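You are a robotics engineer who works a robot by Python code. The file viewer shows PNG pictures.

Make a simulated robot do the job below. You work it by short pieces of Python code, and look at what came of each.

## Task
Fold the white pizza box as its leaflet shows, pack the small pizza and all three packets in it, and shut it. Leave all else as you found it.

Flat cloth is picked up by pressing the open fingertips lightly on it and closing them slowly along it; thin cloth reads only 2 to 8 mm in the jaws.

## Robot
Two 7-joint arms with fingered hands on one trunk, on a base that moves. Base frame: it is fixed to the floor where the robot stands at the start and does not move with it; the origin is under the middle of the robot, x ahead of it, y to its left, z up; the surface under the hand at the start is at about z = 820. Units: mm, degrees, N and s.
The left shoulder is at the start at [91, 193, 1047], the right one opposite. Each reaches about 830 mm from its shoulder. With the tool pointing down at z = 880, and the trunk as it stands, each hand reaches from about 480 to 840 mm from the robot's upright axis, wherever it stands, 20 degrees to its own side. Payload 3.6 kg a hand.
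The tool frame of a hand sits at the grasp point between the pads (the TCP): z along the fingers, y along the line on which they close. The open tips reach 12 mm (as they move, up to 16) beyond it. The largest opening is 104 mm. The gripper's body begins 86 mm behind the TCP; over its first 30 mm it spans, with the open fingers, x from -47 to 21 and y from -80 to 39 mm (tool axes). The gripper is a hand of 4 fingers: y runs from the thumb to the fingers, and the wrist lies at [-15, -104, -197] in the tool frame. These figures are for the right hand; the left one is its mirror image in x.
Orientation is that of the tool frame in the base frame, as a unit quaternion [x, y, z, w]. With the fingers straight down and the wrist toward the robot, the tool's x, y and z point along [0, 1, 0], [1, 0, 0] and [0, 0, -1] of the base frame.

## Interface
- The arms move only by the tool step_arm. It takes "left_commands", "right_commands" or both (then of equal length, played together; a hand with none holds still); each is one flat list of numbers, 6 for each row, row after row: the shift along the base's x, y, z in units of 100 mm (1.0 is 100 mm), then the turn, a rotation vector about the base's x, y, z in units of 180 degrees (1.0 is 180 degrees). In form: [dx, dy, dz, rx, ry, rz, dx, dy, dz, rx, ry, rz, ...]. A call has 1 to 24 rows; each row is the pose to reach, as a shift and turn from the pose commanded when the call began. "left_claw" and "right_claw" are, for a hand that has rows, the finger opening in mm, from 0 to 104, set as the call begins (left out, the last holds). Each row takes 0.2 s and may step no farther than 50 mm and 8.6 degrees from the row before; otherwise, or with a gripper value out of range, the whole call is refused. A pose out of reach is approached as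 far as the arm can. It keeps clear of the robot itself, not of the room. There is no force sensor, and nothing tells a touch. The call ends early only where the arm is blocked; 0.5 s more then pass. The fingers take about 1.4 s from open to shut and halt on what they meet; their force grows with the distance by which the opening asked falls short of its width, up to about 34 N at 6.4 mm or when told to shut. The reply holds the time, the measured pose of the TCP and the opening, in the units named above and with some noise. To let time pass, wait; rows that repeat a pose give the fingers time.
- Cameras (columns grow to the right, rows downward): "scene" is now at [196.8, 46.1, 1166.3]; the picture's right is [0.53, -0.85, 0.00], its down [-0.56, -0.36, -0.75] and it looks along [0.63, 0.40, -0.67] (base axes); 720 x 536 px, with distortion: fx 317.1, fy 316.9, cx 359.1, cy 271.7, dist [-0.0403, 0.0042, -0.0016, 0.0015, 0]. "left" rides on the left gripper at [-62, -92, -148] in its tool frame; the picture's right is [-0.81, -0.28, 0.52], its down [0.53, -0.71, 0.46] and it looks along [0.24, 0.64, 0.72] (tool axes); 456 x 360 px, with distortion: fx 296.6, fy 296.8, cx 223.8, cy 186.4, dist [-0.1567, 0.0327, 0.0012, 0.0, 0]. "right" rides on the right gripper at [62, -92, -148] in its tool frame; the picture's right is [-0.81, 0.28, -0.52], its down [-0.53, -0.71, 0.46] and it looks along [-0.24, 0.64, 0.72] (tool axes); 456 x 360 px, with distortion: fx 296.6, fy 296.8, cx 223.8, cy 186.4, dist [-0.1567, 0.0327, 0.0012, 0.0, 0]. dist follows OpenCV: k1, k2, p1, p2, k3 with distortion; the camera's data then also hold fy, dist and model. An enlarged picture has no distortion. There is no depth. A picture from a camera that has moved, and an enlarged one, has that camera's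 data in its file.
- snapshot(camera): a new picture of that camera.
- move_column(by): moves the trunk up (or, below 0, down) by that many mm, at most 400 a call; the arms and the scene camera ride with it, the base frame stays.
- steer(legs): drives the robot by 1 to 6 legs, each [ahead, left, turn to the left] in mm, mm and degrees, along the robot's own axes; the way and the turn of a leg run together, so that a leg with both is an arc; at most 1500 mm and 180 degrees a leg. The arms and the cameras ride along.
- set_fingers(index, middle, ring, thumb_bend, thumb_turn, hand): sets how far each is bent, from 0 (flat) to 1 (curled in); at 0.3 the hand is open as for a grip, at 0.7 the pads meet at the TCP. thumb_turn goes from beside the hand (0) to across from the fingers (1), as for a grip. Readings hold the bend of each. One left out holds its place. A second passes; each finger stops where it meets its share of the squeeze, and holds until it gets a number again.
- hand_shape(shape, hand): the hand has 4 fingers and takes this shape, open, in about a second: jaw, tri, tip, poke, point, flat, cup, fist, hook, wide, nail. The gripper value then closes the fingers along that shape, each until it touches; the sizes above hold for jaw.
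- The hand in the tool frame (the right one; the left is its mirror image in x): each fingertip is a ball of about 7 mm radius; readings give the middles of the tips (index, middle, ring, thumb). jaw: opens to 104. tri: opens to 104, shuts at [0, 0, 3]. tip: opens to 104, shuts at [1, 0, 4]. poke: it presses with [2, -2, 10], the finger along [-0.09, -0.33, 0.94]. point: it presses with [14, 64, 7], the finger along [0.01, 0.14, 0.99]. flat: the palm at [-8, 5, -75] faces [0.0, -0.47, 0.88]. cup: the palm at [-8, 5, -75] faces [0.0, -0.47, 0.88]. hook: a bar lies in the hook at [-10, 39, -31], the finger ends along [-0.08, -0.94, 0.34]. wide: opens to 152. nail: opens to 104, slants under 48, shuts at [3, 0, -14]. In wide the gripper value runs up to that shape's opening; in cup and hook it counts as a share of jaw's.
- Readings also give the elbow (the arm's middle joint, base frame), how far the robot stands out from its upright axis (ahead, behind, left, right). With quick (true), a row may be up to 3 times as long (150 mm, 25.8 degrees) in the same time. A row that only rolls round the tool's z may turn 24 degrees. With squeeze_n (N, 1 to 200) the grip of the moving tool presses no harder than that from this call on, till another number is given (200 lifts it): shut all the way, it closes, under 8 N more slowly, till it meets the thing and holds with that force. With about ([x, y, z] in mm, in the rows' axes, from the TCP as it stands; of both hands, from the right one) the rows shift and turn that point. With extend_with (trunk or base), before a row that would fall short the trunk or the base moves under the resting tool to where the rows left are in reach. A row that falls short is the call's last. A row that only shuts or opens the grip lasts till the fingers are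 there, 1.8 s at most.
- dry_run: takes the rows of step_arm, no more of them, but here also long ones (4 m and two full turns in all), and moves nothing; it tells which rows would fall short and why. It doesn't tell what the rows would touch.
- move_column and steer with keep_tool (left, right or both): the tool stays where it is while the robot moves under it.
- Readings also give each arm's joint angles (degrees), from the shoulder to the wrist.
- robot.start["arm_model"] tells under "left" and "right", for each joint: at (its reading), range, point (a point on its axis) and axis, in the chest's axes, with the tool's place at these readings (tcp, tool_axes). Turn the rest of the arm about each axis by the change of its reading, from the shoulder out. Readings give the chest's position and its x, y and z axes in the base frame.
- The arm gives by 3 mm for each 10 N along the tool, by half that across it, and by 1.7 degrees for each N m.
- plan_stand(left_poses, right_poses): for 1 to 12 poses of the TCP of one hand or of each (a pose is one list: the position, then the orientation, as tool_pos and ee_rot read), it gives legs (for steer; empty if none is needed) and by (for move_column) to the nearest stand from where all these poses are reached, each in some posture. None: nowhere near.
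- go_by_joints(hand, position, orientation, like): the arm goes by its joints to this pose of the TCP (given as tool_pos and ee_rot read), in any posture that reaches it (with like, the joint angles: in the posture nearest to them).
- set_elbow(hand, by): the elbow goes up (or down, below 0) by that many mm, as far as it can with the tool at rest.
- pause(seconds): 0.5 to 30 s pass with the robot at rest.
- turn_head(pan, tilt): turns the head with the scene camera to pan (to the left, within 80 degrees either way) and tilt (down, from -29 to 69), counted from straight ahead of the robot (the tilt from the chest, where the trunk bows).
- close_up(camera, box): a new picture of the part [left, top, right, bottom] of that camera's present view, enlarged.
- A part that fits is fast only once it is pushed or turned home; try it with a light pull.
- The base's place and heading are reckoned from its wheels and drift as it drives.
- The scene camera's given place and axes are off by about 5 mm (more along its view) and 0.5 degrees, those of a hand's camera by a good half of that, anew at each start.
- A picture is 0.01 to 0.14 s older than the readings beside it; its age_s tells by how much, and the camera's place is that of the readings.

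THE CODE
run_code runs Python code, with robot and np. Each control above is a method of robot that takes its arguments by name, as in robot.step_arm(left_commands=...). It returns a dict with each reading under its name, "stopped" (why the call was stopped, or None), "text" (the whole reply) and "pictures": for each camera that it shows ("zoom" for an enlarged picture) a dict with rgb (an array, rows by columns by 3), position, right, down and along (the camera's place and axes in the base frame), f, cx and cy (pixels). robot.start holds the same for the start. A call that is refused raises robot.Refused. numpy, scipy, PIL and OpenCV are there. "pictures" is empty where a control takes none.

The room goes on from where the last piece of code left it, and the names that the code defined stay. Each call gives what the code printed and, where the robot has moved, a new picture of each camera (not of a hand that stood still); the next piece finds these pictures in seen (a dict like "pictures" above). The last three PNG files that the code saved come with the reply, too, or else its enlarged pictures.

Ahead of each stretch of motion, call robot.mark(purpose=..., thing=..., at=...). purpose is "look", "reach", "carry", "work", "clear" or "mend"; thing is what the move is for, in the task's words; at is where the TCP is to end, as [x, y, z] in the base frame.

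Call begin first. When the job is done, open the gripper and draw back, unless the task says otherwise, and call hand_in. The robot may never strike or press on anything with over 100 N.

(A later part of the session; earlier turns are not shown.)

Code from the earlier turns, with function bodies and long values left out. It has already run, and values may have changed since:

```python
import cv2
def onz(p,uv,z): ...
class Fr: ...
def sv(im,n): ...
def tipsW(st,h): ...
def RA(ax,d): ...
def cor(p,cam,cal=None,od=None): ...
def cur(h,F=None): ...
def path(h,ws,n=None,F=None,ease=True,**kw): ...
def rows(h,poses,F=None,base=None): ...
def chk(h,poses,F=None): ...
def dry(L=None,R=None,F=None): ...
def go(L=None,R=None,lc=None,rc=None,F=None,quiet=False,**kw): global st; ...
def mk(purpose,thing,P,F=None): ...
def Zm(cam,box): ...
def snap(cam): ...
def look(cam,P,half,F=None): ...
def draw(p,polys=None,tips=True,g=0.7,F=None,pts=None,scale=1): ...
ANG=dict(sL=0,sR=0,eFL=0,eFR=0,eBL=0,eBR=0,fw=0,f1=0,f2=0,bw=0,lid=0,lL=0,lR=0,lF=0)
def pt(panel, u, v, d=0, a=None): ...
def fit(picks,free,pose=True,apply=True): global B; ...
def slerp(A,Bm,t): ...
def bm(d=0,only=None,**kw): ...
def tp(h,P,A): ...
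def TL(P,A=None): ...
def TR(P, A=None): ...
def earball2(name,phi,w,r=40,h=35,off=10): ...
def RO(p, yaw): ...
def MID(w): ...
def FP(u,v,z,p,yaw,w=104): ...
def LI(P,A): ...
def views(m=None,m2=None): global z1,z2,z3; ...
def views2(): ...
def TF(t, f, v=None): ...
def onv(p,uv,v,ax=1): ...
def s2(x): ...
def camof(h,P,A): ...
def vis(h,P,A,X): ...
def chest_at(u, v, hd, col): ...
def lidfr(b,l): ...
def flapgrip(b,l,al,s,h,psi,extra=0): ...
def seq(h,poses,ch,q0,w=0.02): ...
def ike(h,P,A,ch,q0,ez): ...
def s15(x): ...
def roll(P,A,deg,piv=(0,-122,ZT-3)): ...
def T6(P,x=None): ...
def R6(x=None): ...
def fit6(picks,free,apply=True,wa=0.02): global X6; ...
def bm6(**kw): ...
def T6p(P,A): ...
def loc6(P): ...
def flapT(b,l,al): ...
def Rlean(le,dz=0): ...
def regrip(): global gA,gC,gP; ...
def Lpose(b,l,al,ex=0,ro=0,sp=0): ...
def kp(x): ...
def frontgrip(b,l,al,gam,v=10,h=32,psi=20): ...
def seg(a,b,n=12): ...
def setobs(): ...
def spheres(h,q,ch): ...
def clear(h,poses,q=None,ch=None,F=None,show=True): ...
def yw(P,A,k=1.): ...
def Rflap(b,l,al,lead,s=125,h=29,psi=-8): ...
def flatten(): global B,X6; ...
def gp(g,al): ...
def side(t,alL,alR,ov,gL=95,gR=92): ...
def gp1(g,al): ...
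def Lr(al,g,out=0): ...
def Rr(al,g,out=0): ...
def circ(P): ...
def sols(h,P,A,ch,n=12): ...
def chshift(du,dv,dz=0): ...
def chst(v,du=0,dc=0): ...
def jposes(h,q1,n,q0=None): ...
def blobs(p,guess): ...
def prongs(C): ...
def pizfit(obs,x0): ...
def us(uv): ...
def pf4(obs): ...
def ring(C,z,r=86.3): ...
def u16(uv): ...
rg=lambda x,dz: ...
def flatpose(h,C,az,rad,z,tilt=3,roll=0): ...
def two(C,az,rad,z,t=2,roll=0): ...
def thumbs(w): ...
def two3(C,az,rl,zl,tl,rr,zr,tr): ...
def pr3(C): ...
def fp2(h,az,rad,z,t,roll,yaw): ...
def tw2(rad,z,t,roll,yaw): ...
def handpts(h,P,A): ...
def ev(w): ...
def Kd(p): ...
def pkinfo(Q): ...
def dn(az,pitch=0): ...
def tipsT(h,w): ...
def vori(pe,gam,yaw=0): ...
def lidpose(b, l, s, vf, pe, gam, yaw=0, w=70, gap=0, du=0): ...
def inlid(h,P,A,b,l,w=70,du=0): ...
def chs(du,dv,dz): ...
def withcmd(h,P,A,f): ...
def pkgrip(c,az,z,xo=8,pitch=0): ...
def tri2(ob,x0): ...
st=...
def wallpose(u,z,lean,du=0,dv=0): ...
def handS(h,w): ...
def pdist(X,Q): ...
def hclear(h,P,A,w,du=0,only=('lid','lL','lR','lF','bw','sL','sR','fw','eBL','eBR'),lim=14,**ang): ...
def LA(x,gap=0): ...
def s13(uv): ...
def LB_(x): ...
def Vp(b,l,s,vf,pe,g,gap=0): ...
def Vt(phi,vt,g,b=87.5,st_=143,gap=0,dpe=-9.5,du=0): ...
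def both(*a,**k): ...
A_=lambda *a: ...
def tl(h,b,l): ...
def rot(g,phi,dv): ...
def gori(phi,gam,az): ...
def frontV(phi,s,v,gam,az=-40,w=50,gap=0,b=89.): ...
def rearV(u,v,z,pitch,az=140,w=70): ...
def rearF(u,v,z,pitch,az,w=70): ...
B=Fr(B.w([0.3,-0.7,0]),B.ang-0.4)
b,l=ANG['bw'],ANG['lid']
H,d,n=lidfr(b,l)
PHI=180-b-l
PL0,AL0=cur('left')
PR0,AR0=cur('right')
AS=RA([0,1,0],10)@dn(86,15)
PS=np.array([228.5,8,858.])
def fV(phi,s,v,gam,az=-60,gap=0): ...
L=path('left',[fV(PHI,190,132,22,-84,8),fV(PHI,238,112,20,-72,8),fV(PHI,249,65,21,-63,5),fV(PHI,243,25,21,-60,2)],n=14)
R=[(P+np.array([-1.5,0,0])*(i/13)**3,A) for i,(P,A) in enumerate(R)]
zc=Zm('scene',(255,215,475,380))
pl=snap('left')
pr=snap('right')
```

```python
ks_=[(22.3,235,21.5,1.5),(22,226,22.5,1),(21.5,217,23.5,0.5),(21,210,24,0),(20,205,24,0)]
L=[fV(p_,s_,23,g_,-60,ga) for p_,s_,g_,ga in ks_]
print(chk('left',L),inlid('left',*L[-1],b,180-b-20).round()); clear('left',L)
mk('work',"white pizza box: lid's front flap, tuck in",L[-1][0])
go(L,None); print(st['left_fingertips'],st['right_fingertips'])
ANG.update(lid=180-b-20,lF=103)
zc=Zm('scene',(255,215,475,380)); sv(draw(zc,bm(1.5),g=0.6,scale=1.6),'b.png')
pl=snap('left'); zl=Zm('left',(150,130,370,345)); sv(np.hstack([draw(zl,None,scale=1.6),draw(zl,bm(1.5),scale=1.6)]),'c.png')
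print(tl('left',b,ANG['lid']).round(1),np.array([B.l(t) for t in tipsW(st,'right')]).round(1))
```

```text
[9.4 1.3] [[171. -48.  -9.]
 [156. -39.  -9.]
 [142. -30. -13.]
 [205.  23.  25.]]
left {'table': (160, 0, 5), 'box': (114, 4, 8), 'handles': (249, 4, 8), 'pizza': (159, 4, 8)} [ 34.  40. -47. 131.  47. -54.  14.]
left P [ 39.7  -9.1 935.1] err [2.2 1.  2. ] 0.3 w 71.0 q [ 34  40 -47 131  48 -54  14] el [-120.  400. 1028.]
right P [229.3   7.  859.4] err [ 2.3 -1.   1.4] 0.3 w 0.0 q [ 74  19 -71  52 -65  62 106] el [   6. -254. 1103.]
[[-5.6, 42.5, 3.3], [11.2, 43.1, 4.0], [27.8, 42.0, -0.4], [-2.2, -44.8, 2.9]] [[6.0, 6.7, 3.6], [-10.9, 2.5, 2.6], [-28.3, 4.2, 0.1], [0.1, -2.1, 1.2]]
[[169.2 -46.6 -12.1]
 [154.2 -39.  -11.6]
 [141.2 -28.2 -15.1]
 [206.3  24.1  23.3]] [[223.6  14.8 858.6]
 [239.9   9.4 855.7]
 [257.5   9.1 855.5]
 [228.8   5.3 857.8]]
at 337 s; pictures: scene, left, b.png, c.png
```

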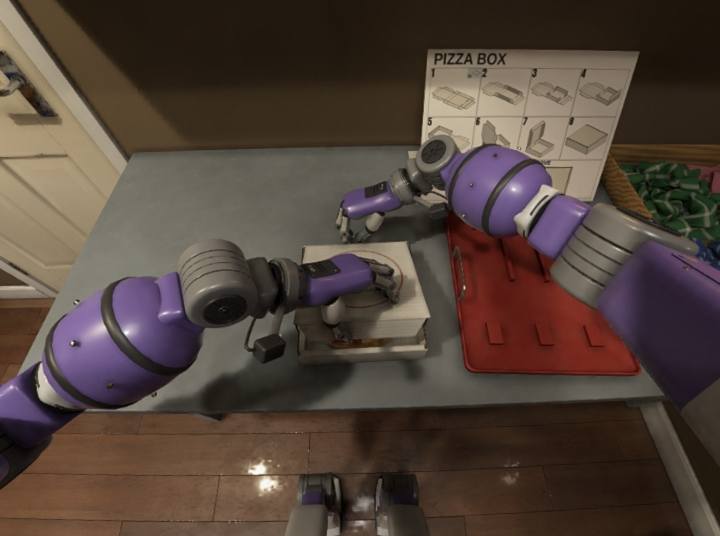

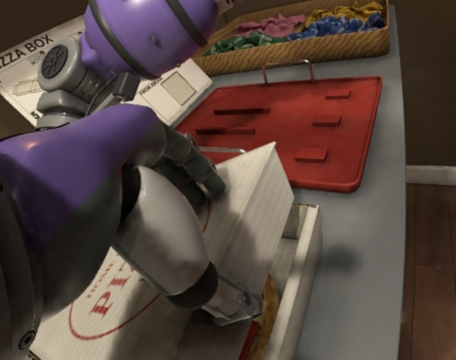

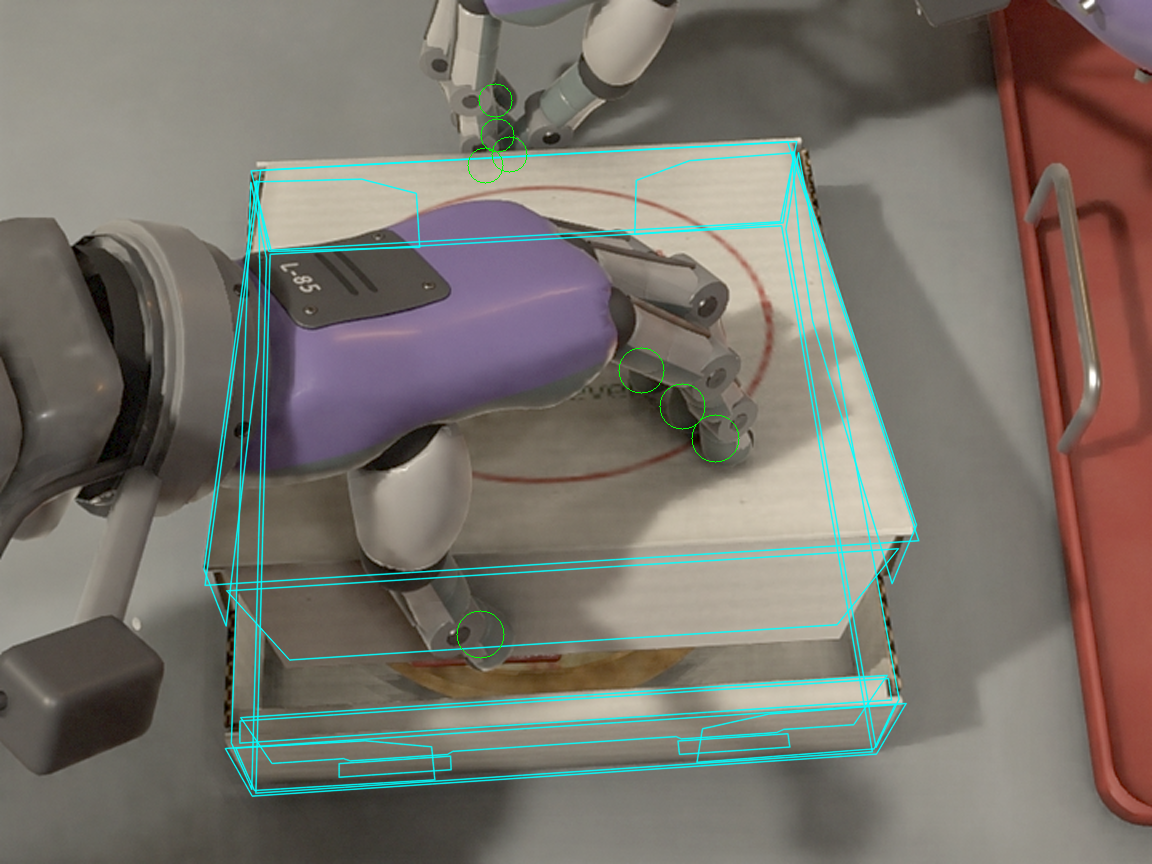

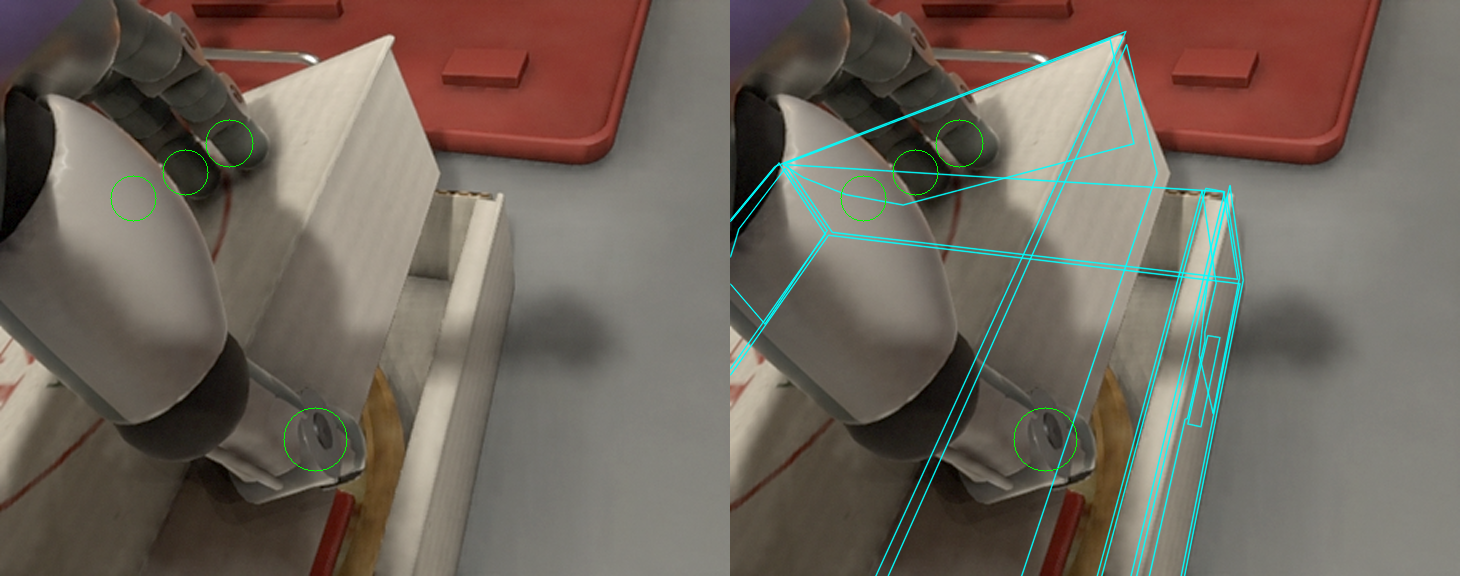

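```python
picks=[(zc,u16((257,163)),('bw',265,102,3)),(zc,u16((801,139)),('bw',265,-102,3)),(zc,u16((210,571)),('lid',469,98.3,1.5)),(zc,u16((911,535)),('lid',469,-98.3,1.5)),(zc,u16((839,637)),('lF',512,-81,3)),(zc,u16((288,665)),('lF',512,81,3)),(zc,u16((230,733)),('sL',1,153.5,1.5)),(zc,u16((897,696)),('sR',1,-153.5,1.5)),
(zl,u16((391,38)),('lid',469,-98.3,1.5)),(zl,u16((439,174)),('lF',512,-81,3)),(zl,u16((503,194)),('fw',-53,-103.5,3))]
fit(picks,['bw','lid','lF']); setobs(); b,l=ANG['bw'],ANG['lid']
print(tl('left',b,l).round(1))
for al in(ANG['lF'],100,104,108):
    o=[]
    for ph in(16,14,13,12,11,10):
        a=dict(ANG); a.update(lid=180-b-ph,lF=al); o.append(pt('lF',512,0,3,a)[[0,2]].round(1).tolist())
    print(round(al),o)
print('strip',pt('f1',-59.5,0,3),pt('f2',-59.5,0,3),pt('f1',-53,0,3))
print('strip inner edge',B.l(onz(zc,np.array([u16((880,679)),u16((560,694)),u16((245,711))]),876.5)).round(1))
sv(draw(zc,bm(1.5),g=0.6,scale=1.6),'b.png')
```

```text
shift [ 1.6  0.8 -0.8] {'bw': np.float64(88.1), 'lid': np.float64(72.1), 'lF': np.float64(97.5)} res [1.6 1.5 1.9 1.5 0.7 0.5 0.4 0.6 1.3 0.2 2.7]
[[170.9 -46.7 -12. ]
 [156.1 -38.9 -11.5]
 [143.2 -27.9 -14.9]
 [209.1  23.4  23.5]]
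98 [[9.6, 889.3], [9.3, 882.1], [9.2, 878.5], [9.2, 874.9], [9.2, 871.3], [9.3, 867.8]]
100 [[11.5, 888.9], [11.1, 881.8], [11.0, 878.3], [11.0, 874.7], [11.0, 871.1], [11.1, 867.6]]
104 [[14.4, 888.5], [14.1, 881.5], [14.0, 878.0], [14.0, 874.5], [14.0, 871.0], [14.1, 867.5]]
108 [[17.4, 888.3], [17.1, 881.4], [17.0, 878.0], [17.0, 874.5], [17.0, 871.1], [17.1, 867.6]]
strip [  5.9   0.  880. ] [  9.1   0.  877.3] [ -0.5   0.  878.9]
strip inner edge [[  6.3 -97.7 876.5]
 [  6.9   0.9 876.5]
 [  6.8  97.  876.5]]
at 337 s; pictures: b.png
```

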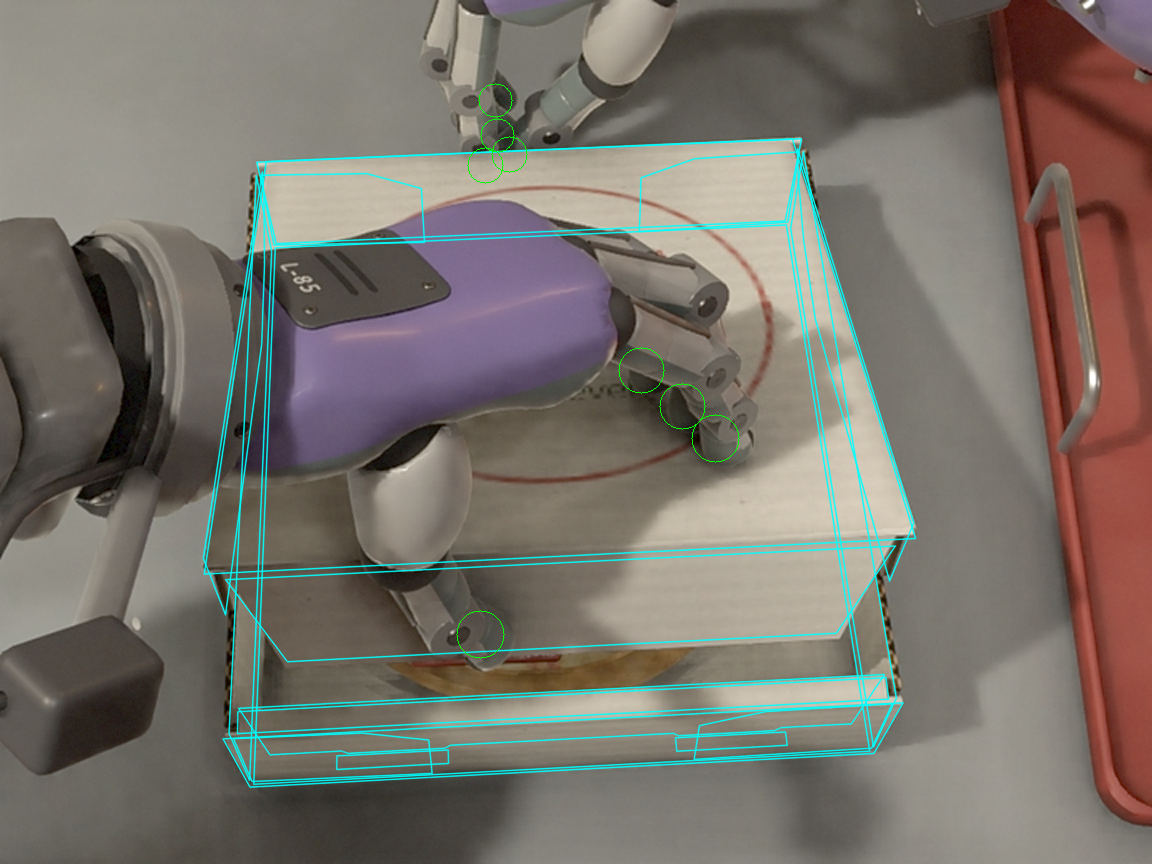

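```python
EF=np.array([-2.2,-1,-2.])
def fV(phi,s,v,gam,az=-60.8,gap=0):
    P,A=frontV(phi,s,v,gam,az,70,gap,b); return P+EF,A
ks_=[(19.3,203.5,24,2),(17.3,203,23.5,1),(15,203.2,23,0),(13,204,22,0),(11,205,20,0),(9,207,17.5,0)]
L=[fV(p_,s_,23,g_,gap=ga) for p_,s_,g_,ga in ks_]
print(chk('left',L),L[0][0]-cur('left')[0],[(P-EF+A@tipsT('left',70)[3]).round().tolist() for P,A in L]); clear('left',L)
mk('work',"white pizza box: lid, shut with the front flap inside",L[-1][0])
go(L,None); print(st['left_fingertips'],st['right_fingertips'])
ANG.update(lid=180-b-9,lF=103)
zc=Zm('scene',(255,215,475,380)); sv(draw(zc,None,g=0.6,scale=1.6),'b.png')
zl=Zm('left',(150,130,370,345)); sv(np.hstack([draw(zl,None,scale=1.6),draw(zl,bm(1.5),scale=1.6)]),'c.png')
print(tl('left',b,ANG['lid']).round(1))
```

```text
[8.  2.3] [ 1.1 -0.9 -2.6] [[15.0, 23.0, 920.0], [14.0, 23.0, 913.0], [12.0, 23.0, 904.0], [11.0, 23.0, 899.0], [10.0, 23.0, 894.0], [8.0, 23.0, 891.0]]
left {'table': (140, 5, 8), 'box': (84, 5, 8), 'handles': (230, 5, 8), 'pizza': (134, 5, 8)} [ 31.  38. -51. 131.  36. -54.   9.]
left P [ 28.3 -12.7 902.3] err [0.9 0.4 1.1] 1.0 w 70.7 q [ 30  38 -50 131  36 -54  10] el [-143.  388. 1016.]
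right P [227.4   9.2 859.4] err [ 2.2 -0.9  1.4] 0.3 w 0.0 q [ 74  19 -71  52 -65  62 106] el [   8. -256. 1100.]
[[-5.6, 42.5, 3.3], [10.9, 42.0, 3.9], [27.8, 42.0, -0.4], [0.1, -43.0, 2.1]] [[6.0, 6.7, 3.6], [-10.9, 2.5, 2.6], [-28.3, 4.2, 0.1], [0.1, -2.1, 1.2]]
[[172.7 -51.4  -8.8]
 [158.6 -42.9  -8. ]
 [144.6 -33.3 -12. ]
 [208.5  22.2  16.8]]
at 339 s; pictures: scene, left, b.png, c.png
```

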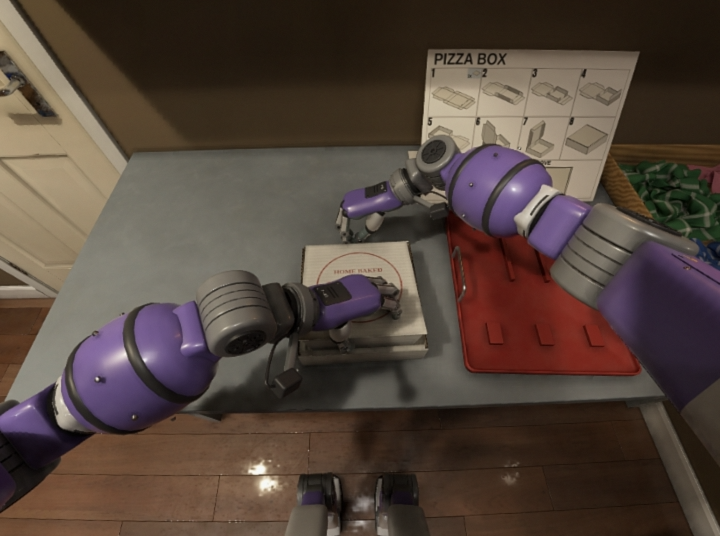

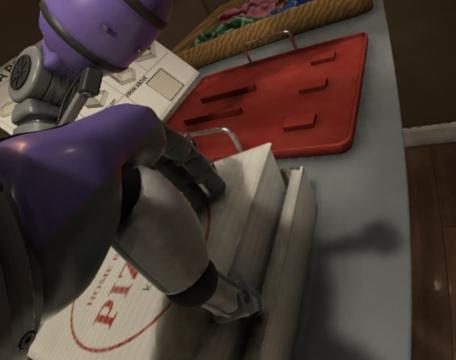

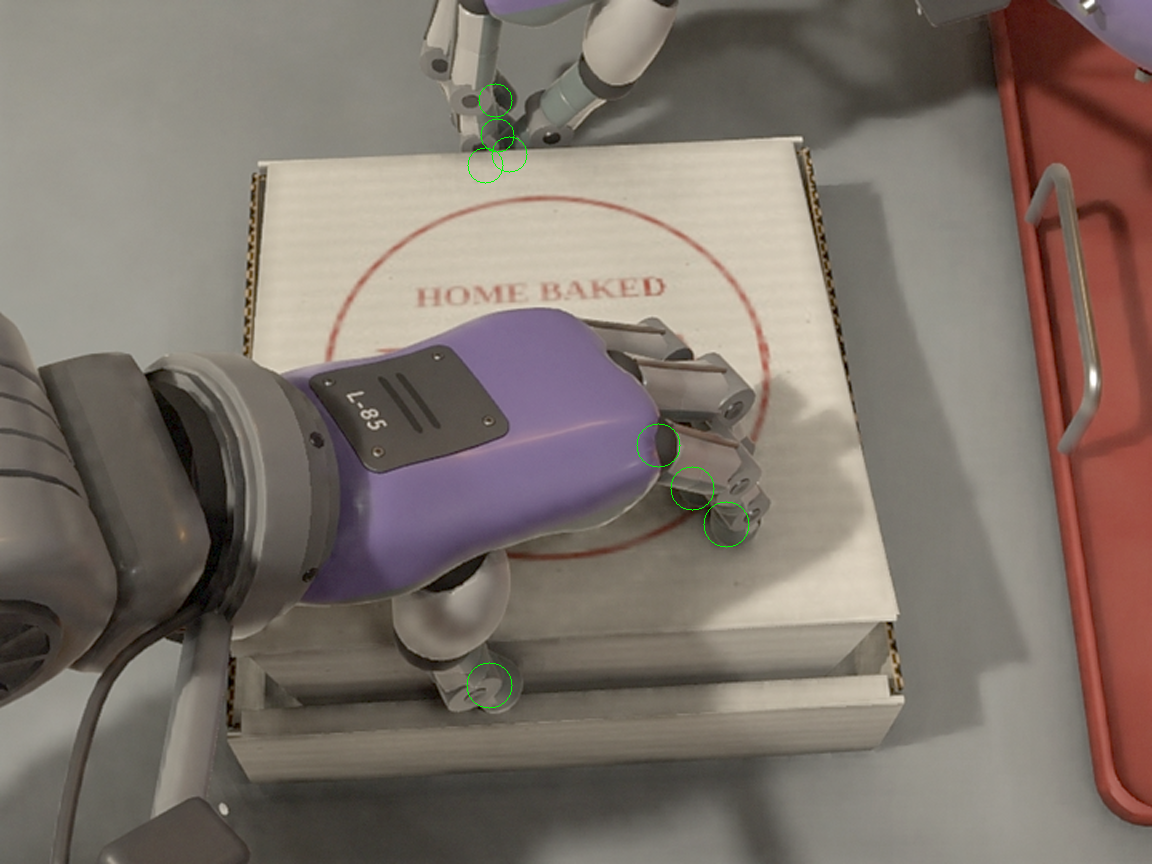

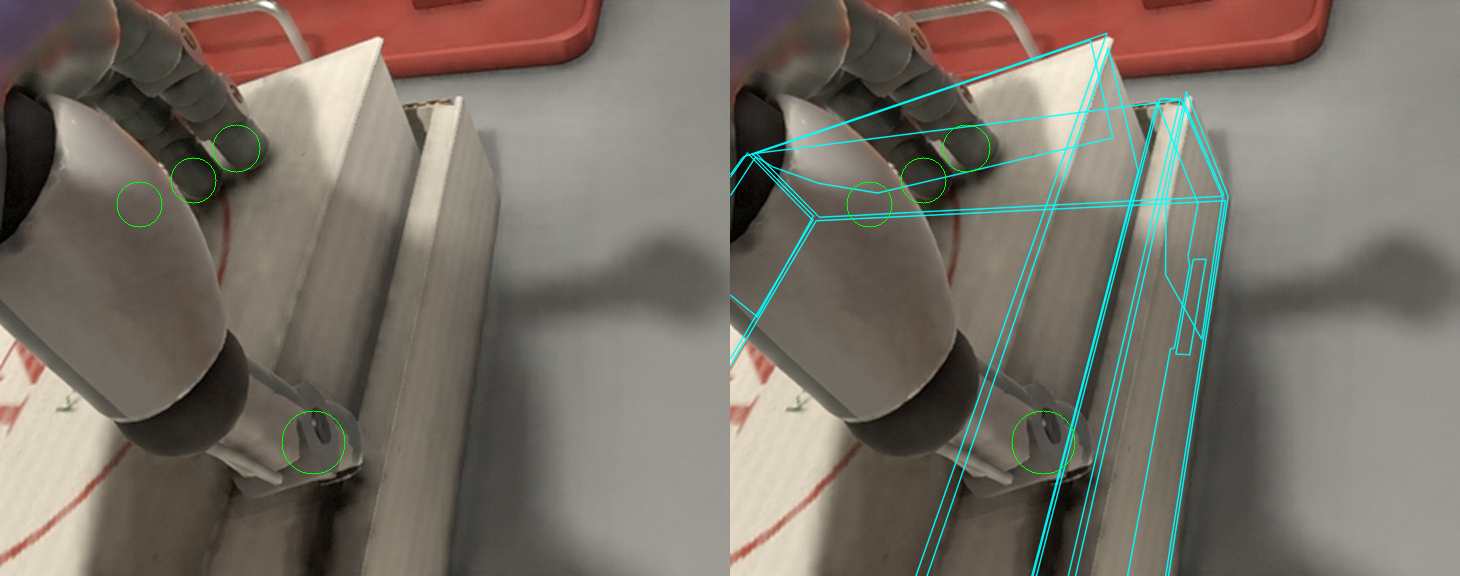

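```python
ks_=[(8.3,212,16),(7,215,12),(5.2,215.5,7.5),(3.3,215.5,3),(1.3,215.5,-1.5),(-0.7,215.5,-5)]
L=[fV(p_,s_,24,g_) for p_,s_,g_ in ks_]
print(chk('left',L),[(P-EF+A@tipsT('left',70)[3]).round().tolist() for P,A in L]); clear('left',L)
mk('work',"white pizza box: lid, press shut",L[-1][0])
go(L,None); print(st['left_fingertips'],st['right_fingertips'])
ANG.update(lid=180-b-0,lF=92)
zc=Zm('scene',(255,215,475,380)); sv(draw(zc,None,g=0.6,scale=1.6),'b.png')
zl=Zm('left',(150,110,400,345)); sv(np.hstack([draw(zl,None,scale=1.6),draw(zl,bm(1.5),scale=1.6)]),'c.png')
print(np.array([B.l(t) for t in tipsW(st,'left')]).round(1))
pr=snap('right'); sv(draw(pr,None,scale=2),'a.png')
```

```text
[5.  3.9] [[3.0, 24.0, 891.0], [0.0, 24.0, 893.0], [0.0, 24.0, 893.0], [-0.0, 24.0, 892.0], [-0.0, 24.0, 891.0], [-1.0, 24.0, 889.0]]
left {'table': (129, 5, 5), 'box': (82, 5, 8), 'handles': (199, 5, 8), 'pizza': (131, 5, 8)} [ 40.  27. -59. 129.  27. -81.  14.]
left P [ 20.  -13.7 888.5] err [2.1 0.9 2.6] 0.5 w 71.7 q [ 40  28 -59 130  28 -81  14] el [ -97.  333. 1000.]
right P [227.3   9.2 859.3] err [ 2.1 -1.   1.3] 0.4 w 0.0 q [ 74  19 -71  52 -65  62 106] el [   8. -256. 1100.]
[[-5.6, 42.5, 3.3], [9.9, 40.3, 4.7], [27.8, 42.0, -0.4], [0.1, -43.0, 2.1]] [[6.0, 6.7, 3.6], [-10.9, 2.5, 2.6], [-28.3, 4.2, 0.1], [0.1, -2.1, 1.2]]
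[[ 35.7 -53.2 882. ]
 [ 48.2 -43.6 881. ]
 [ 64.7 -36.7 886.2]
 [ -0.9  23.9 889.6]]
at 341 s; pictures: scene, left, b.png, c.png, a.png
```

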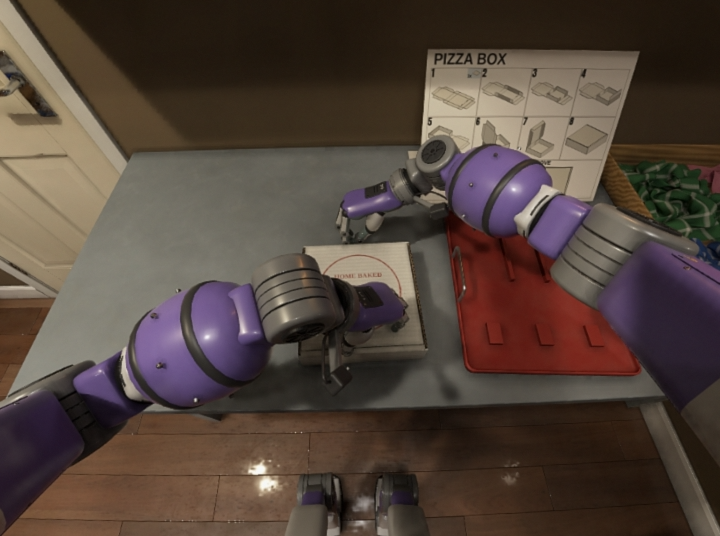

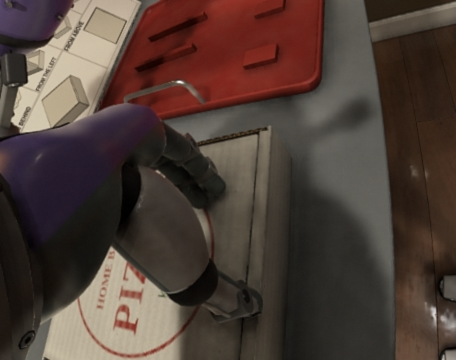

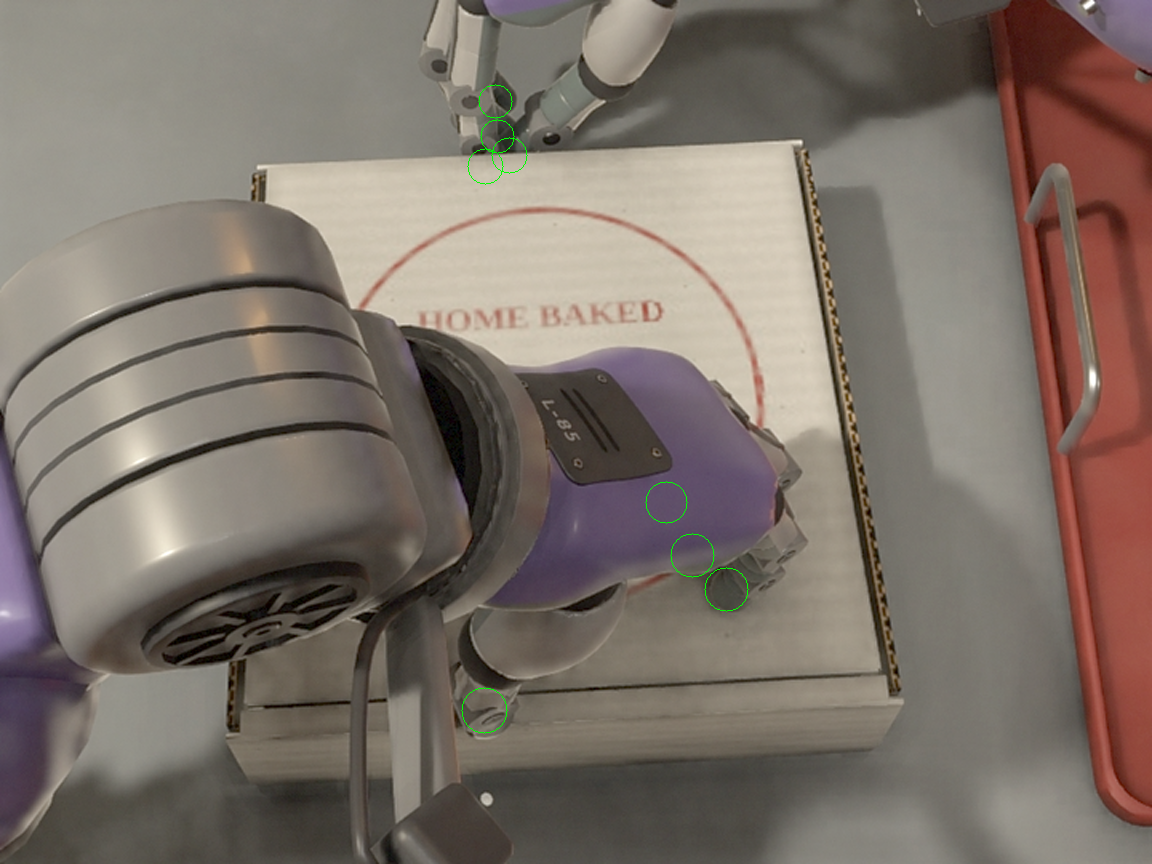

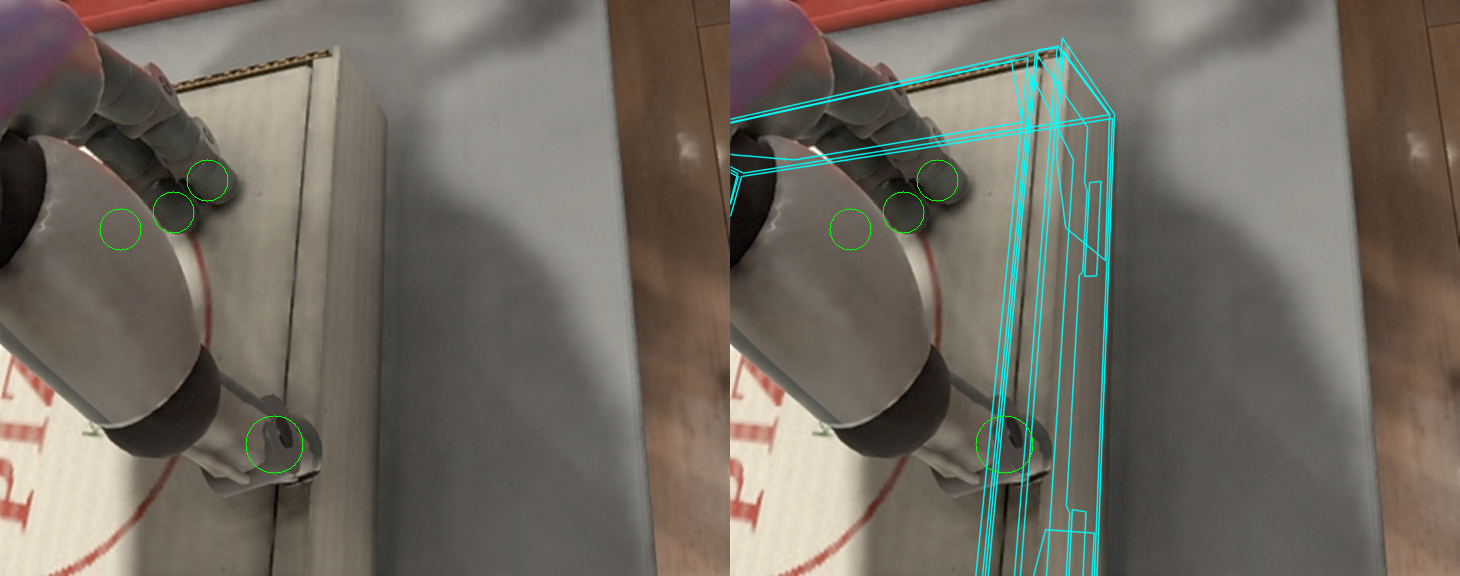

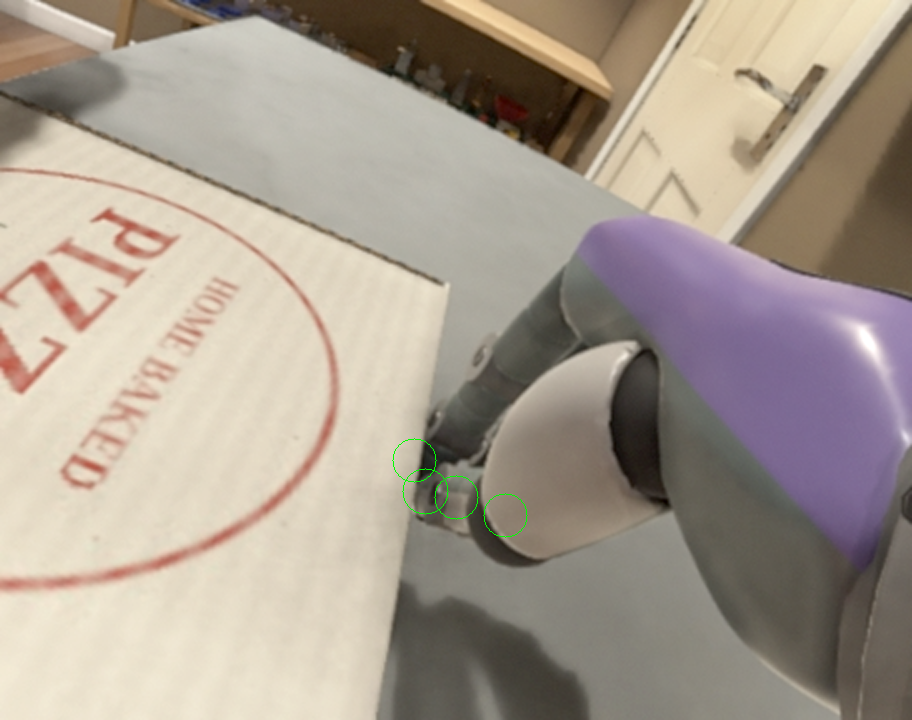

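```python
PL0,AL0=cur('left'); PR0,AR0=cur('right')
L=path('left',[(PL0+[0,2,30],AL0),(PL0+[15,90,85],slerp(AL0,dn(-75,10),0.5)),(np.array([70,235,1000.]),dn(-75,10))],n=13)
R=path('right',[(PR0+[12,-3,14],AR0),(PR0+[8,-45,70],AR0),(np.array([150,-235,1000.]),dn(80,12))],n=13)
print(chk('left',L),chk('right',R)); clear('left',L); clear('right',R)
print([hclear('right',*R[i],0 if i<3 else 40,lim=12) for i in range(6)])
r=robot.dry_run(left_commands=rows('left',L),right_commands=rows('right',R)); print(r['text'][:120])
if 'short' not in r['text']:
    mk('clear','white pizza box',R[-1][0])
    if go(L[:3],R[:3],quiet=True): go(L[3:],R[3:],lc=90,rc=90,squeeze_n=200)
    zc=Zm('scene',(270,225,460,375)); sv(draw(zc,None,g=0.6,scale=1.6,tips=False),'b.png')
    zl=look('left',[105,0,860],160); zr=look('right',[105,0,860],160); sv(np.hstack([draw(zl,None,scale=1.6,tips=False),draw(zr,None,scale=1.6,tips=False)]),'c.png')
```

```text
[29.8  2.5] [27.3  1.5]
left {'table': (131, 0, 5), 'box': (102, 0, 8), 'handles': (210, 0, 8), 'pizza': (150, 0, 8)} [ 20.  90. -21. 125. 119. -41. -58.]
right {'table': (110, 0, 8), 'box': (81, 0, 8), 'handles': (113, 0, 1), 'pizza': (209, 0, 8)} [ 73.  68. -63.  95. -57.  64. 108.]
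[{'lid:tip0': 9, 'lid:f0': 10, 'bw:tip0': 7, 'bw:thumb': 11, 'bw:t': 9, 'table': 40}, {'table': 59}, {'table': 80}, {'table': 92}, {'table': 105}, {'table': 118}]
every row is in reach
left fingertips at the last pose, as now bent (base frame): [[364.0, 530.0, 1004.0], [375.0, 541.0
left P [  70.3  236.8 1001.4] err [0.3 1.8 1.4] 0.3 w 91.7 q [ 17  90 -17 125 120 -41 -58] el [-183.  527. 1257.]
right P [ 151.9 -233.8  999.4] err [ 1.9  1.2 -0.6] 0.4 w 91.5 q [ 73  68 -62  95 -57  64 109] el [-138. -452. 1196.]
at 345 s; pictures: scene, right, left, b.png, c.png
```

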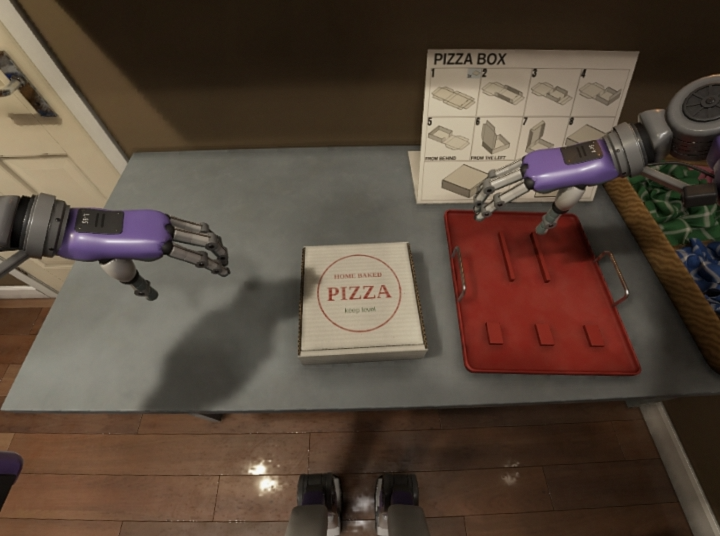

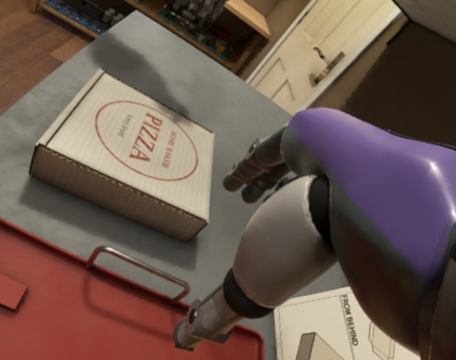

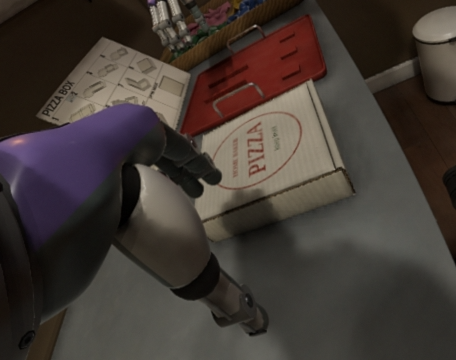

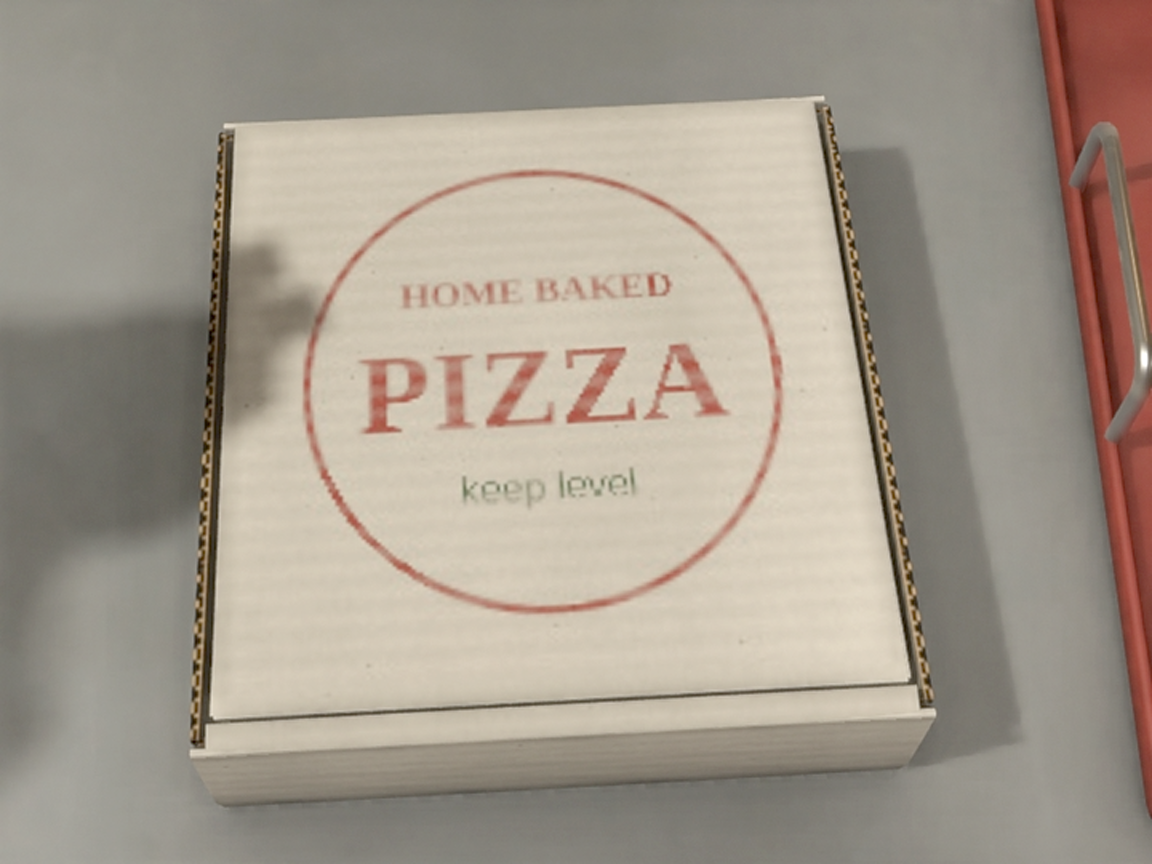

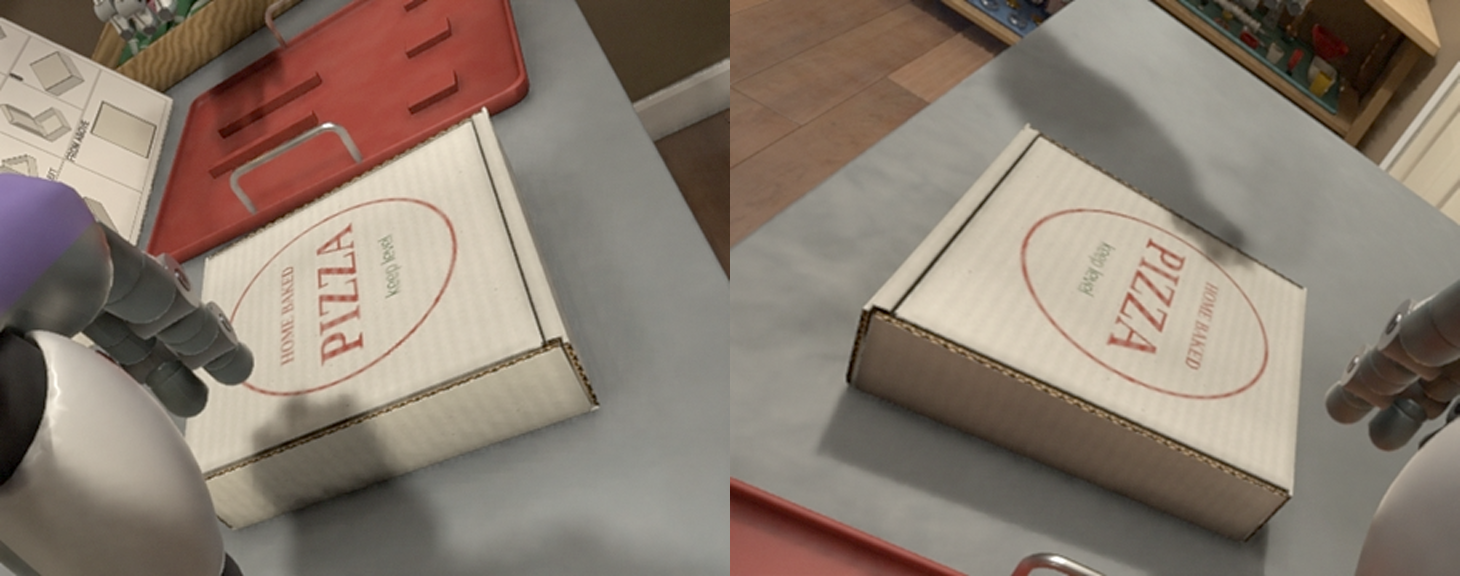

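```python
st=robot.pause(seconds=6)
zc2=Zm('scene',(270,225,460,375)); zr2=look('right',[105,0,860],160)
g=lambda p:cv2.cvtColor(p['rgb'],cv2.COLOR_RGB2GRAY).astype(np.float32)
print('lid shift px',cv2.phaseCorrelate(g(zc)[300:480,180:560],g(zc2)[300:480,180:560])[0],cv2.phaseCorrelate(g(zr)[80:220,100:260],g(zr2)[80:220,100:260])[0])
p=snap('scene'); p0=cor(robot.start['pictures']['scene'],'scene')
pts=B.l(onz(p,np.array([[447,211],[577,215],[641,374],[467,372]],float),837)); lf=B.l(onz(p,np.array([[420,204],[592,201]],float),820.5))
sv(draw(p0,{'tray':pts,'leaflet':np.vstack([lf,lf[::-1]])},tips=False,scale=1.6),'a.png')
sv(np.hstack([draw(zc2,None,g=0.6,tips=False),cv2.resize(draw(zr2,None,tips=False),(684,540))]),'b.png')
```

```text
lid shift px (0.49436494574925405, 0.5281317553111933) (-0.6603358346491746, 0.8270647647261598)
at 351 s; pictures: scene, a.png, b.png
```

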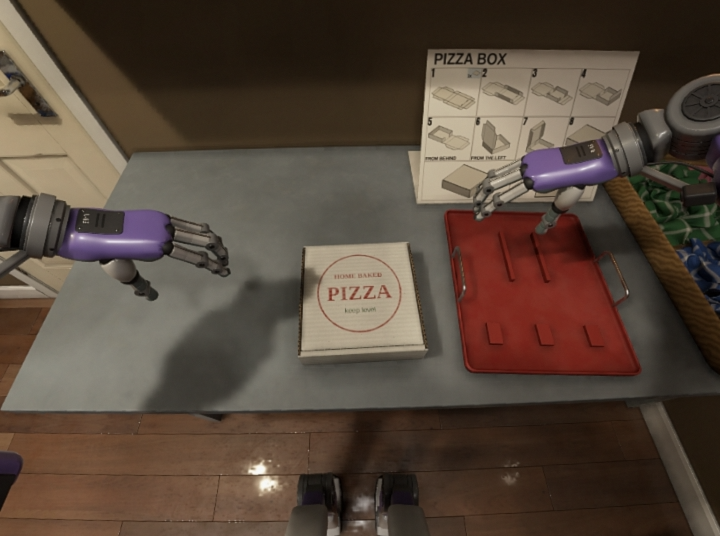

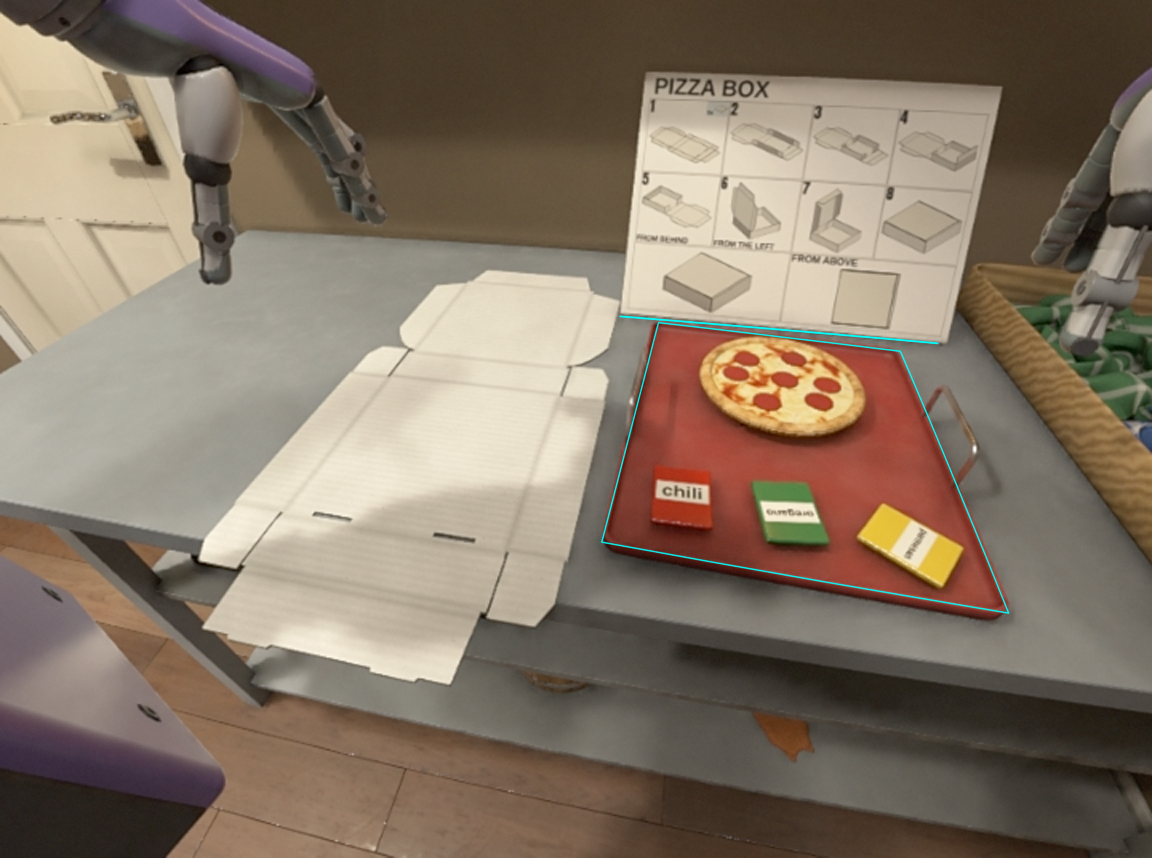

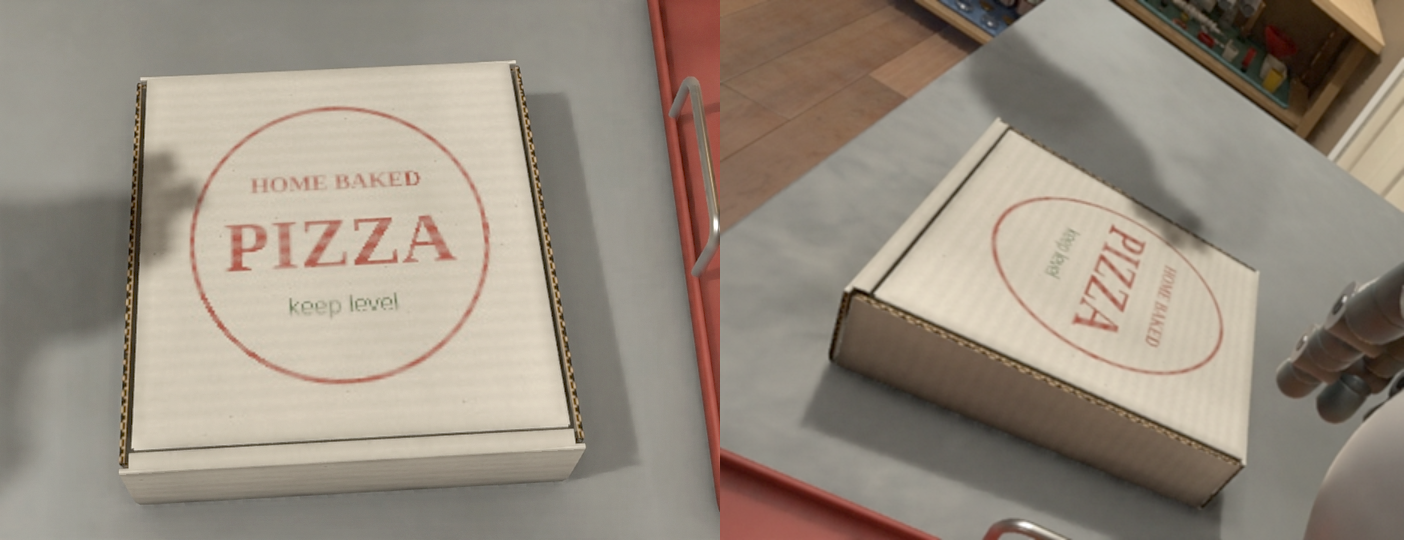

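Request:
hand_in()

```text
Handed in.
```

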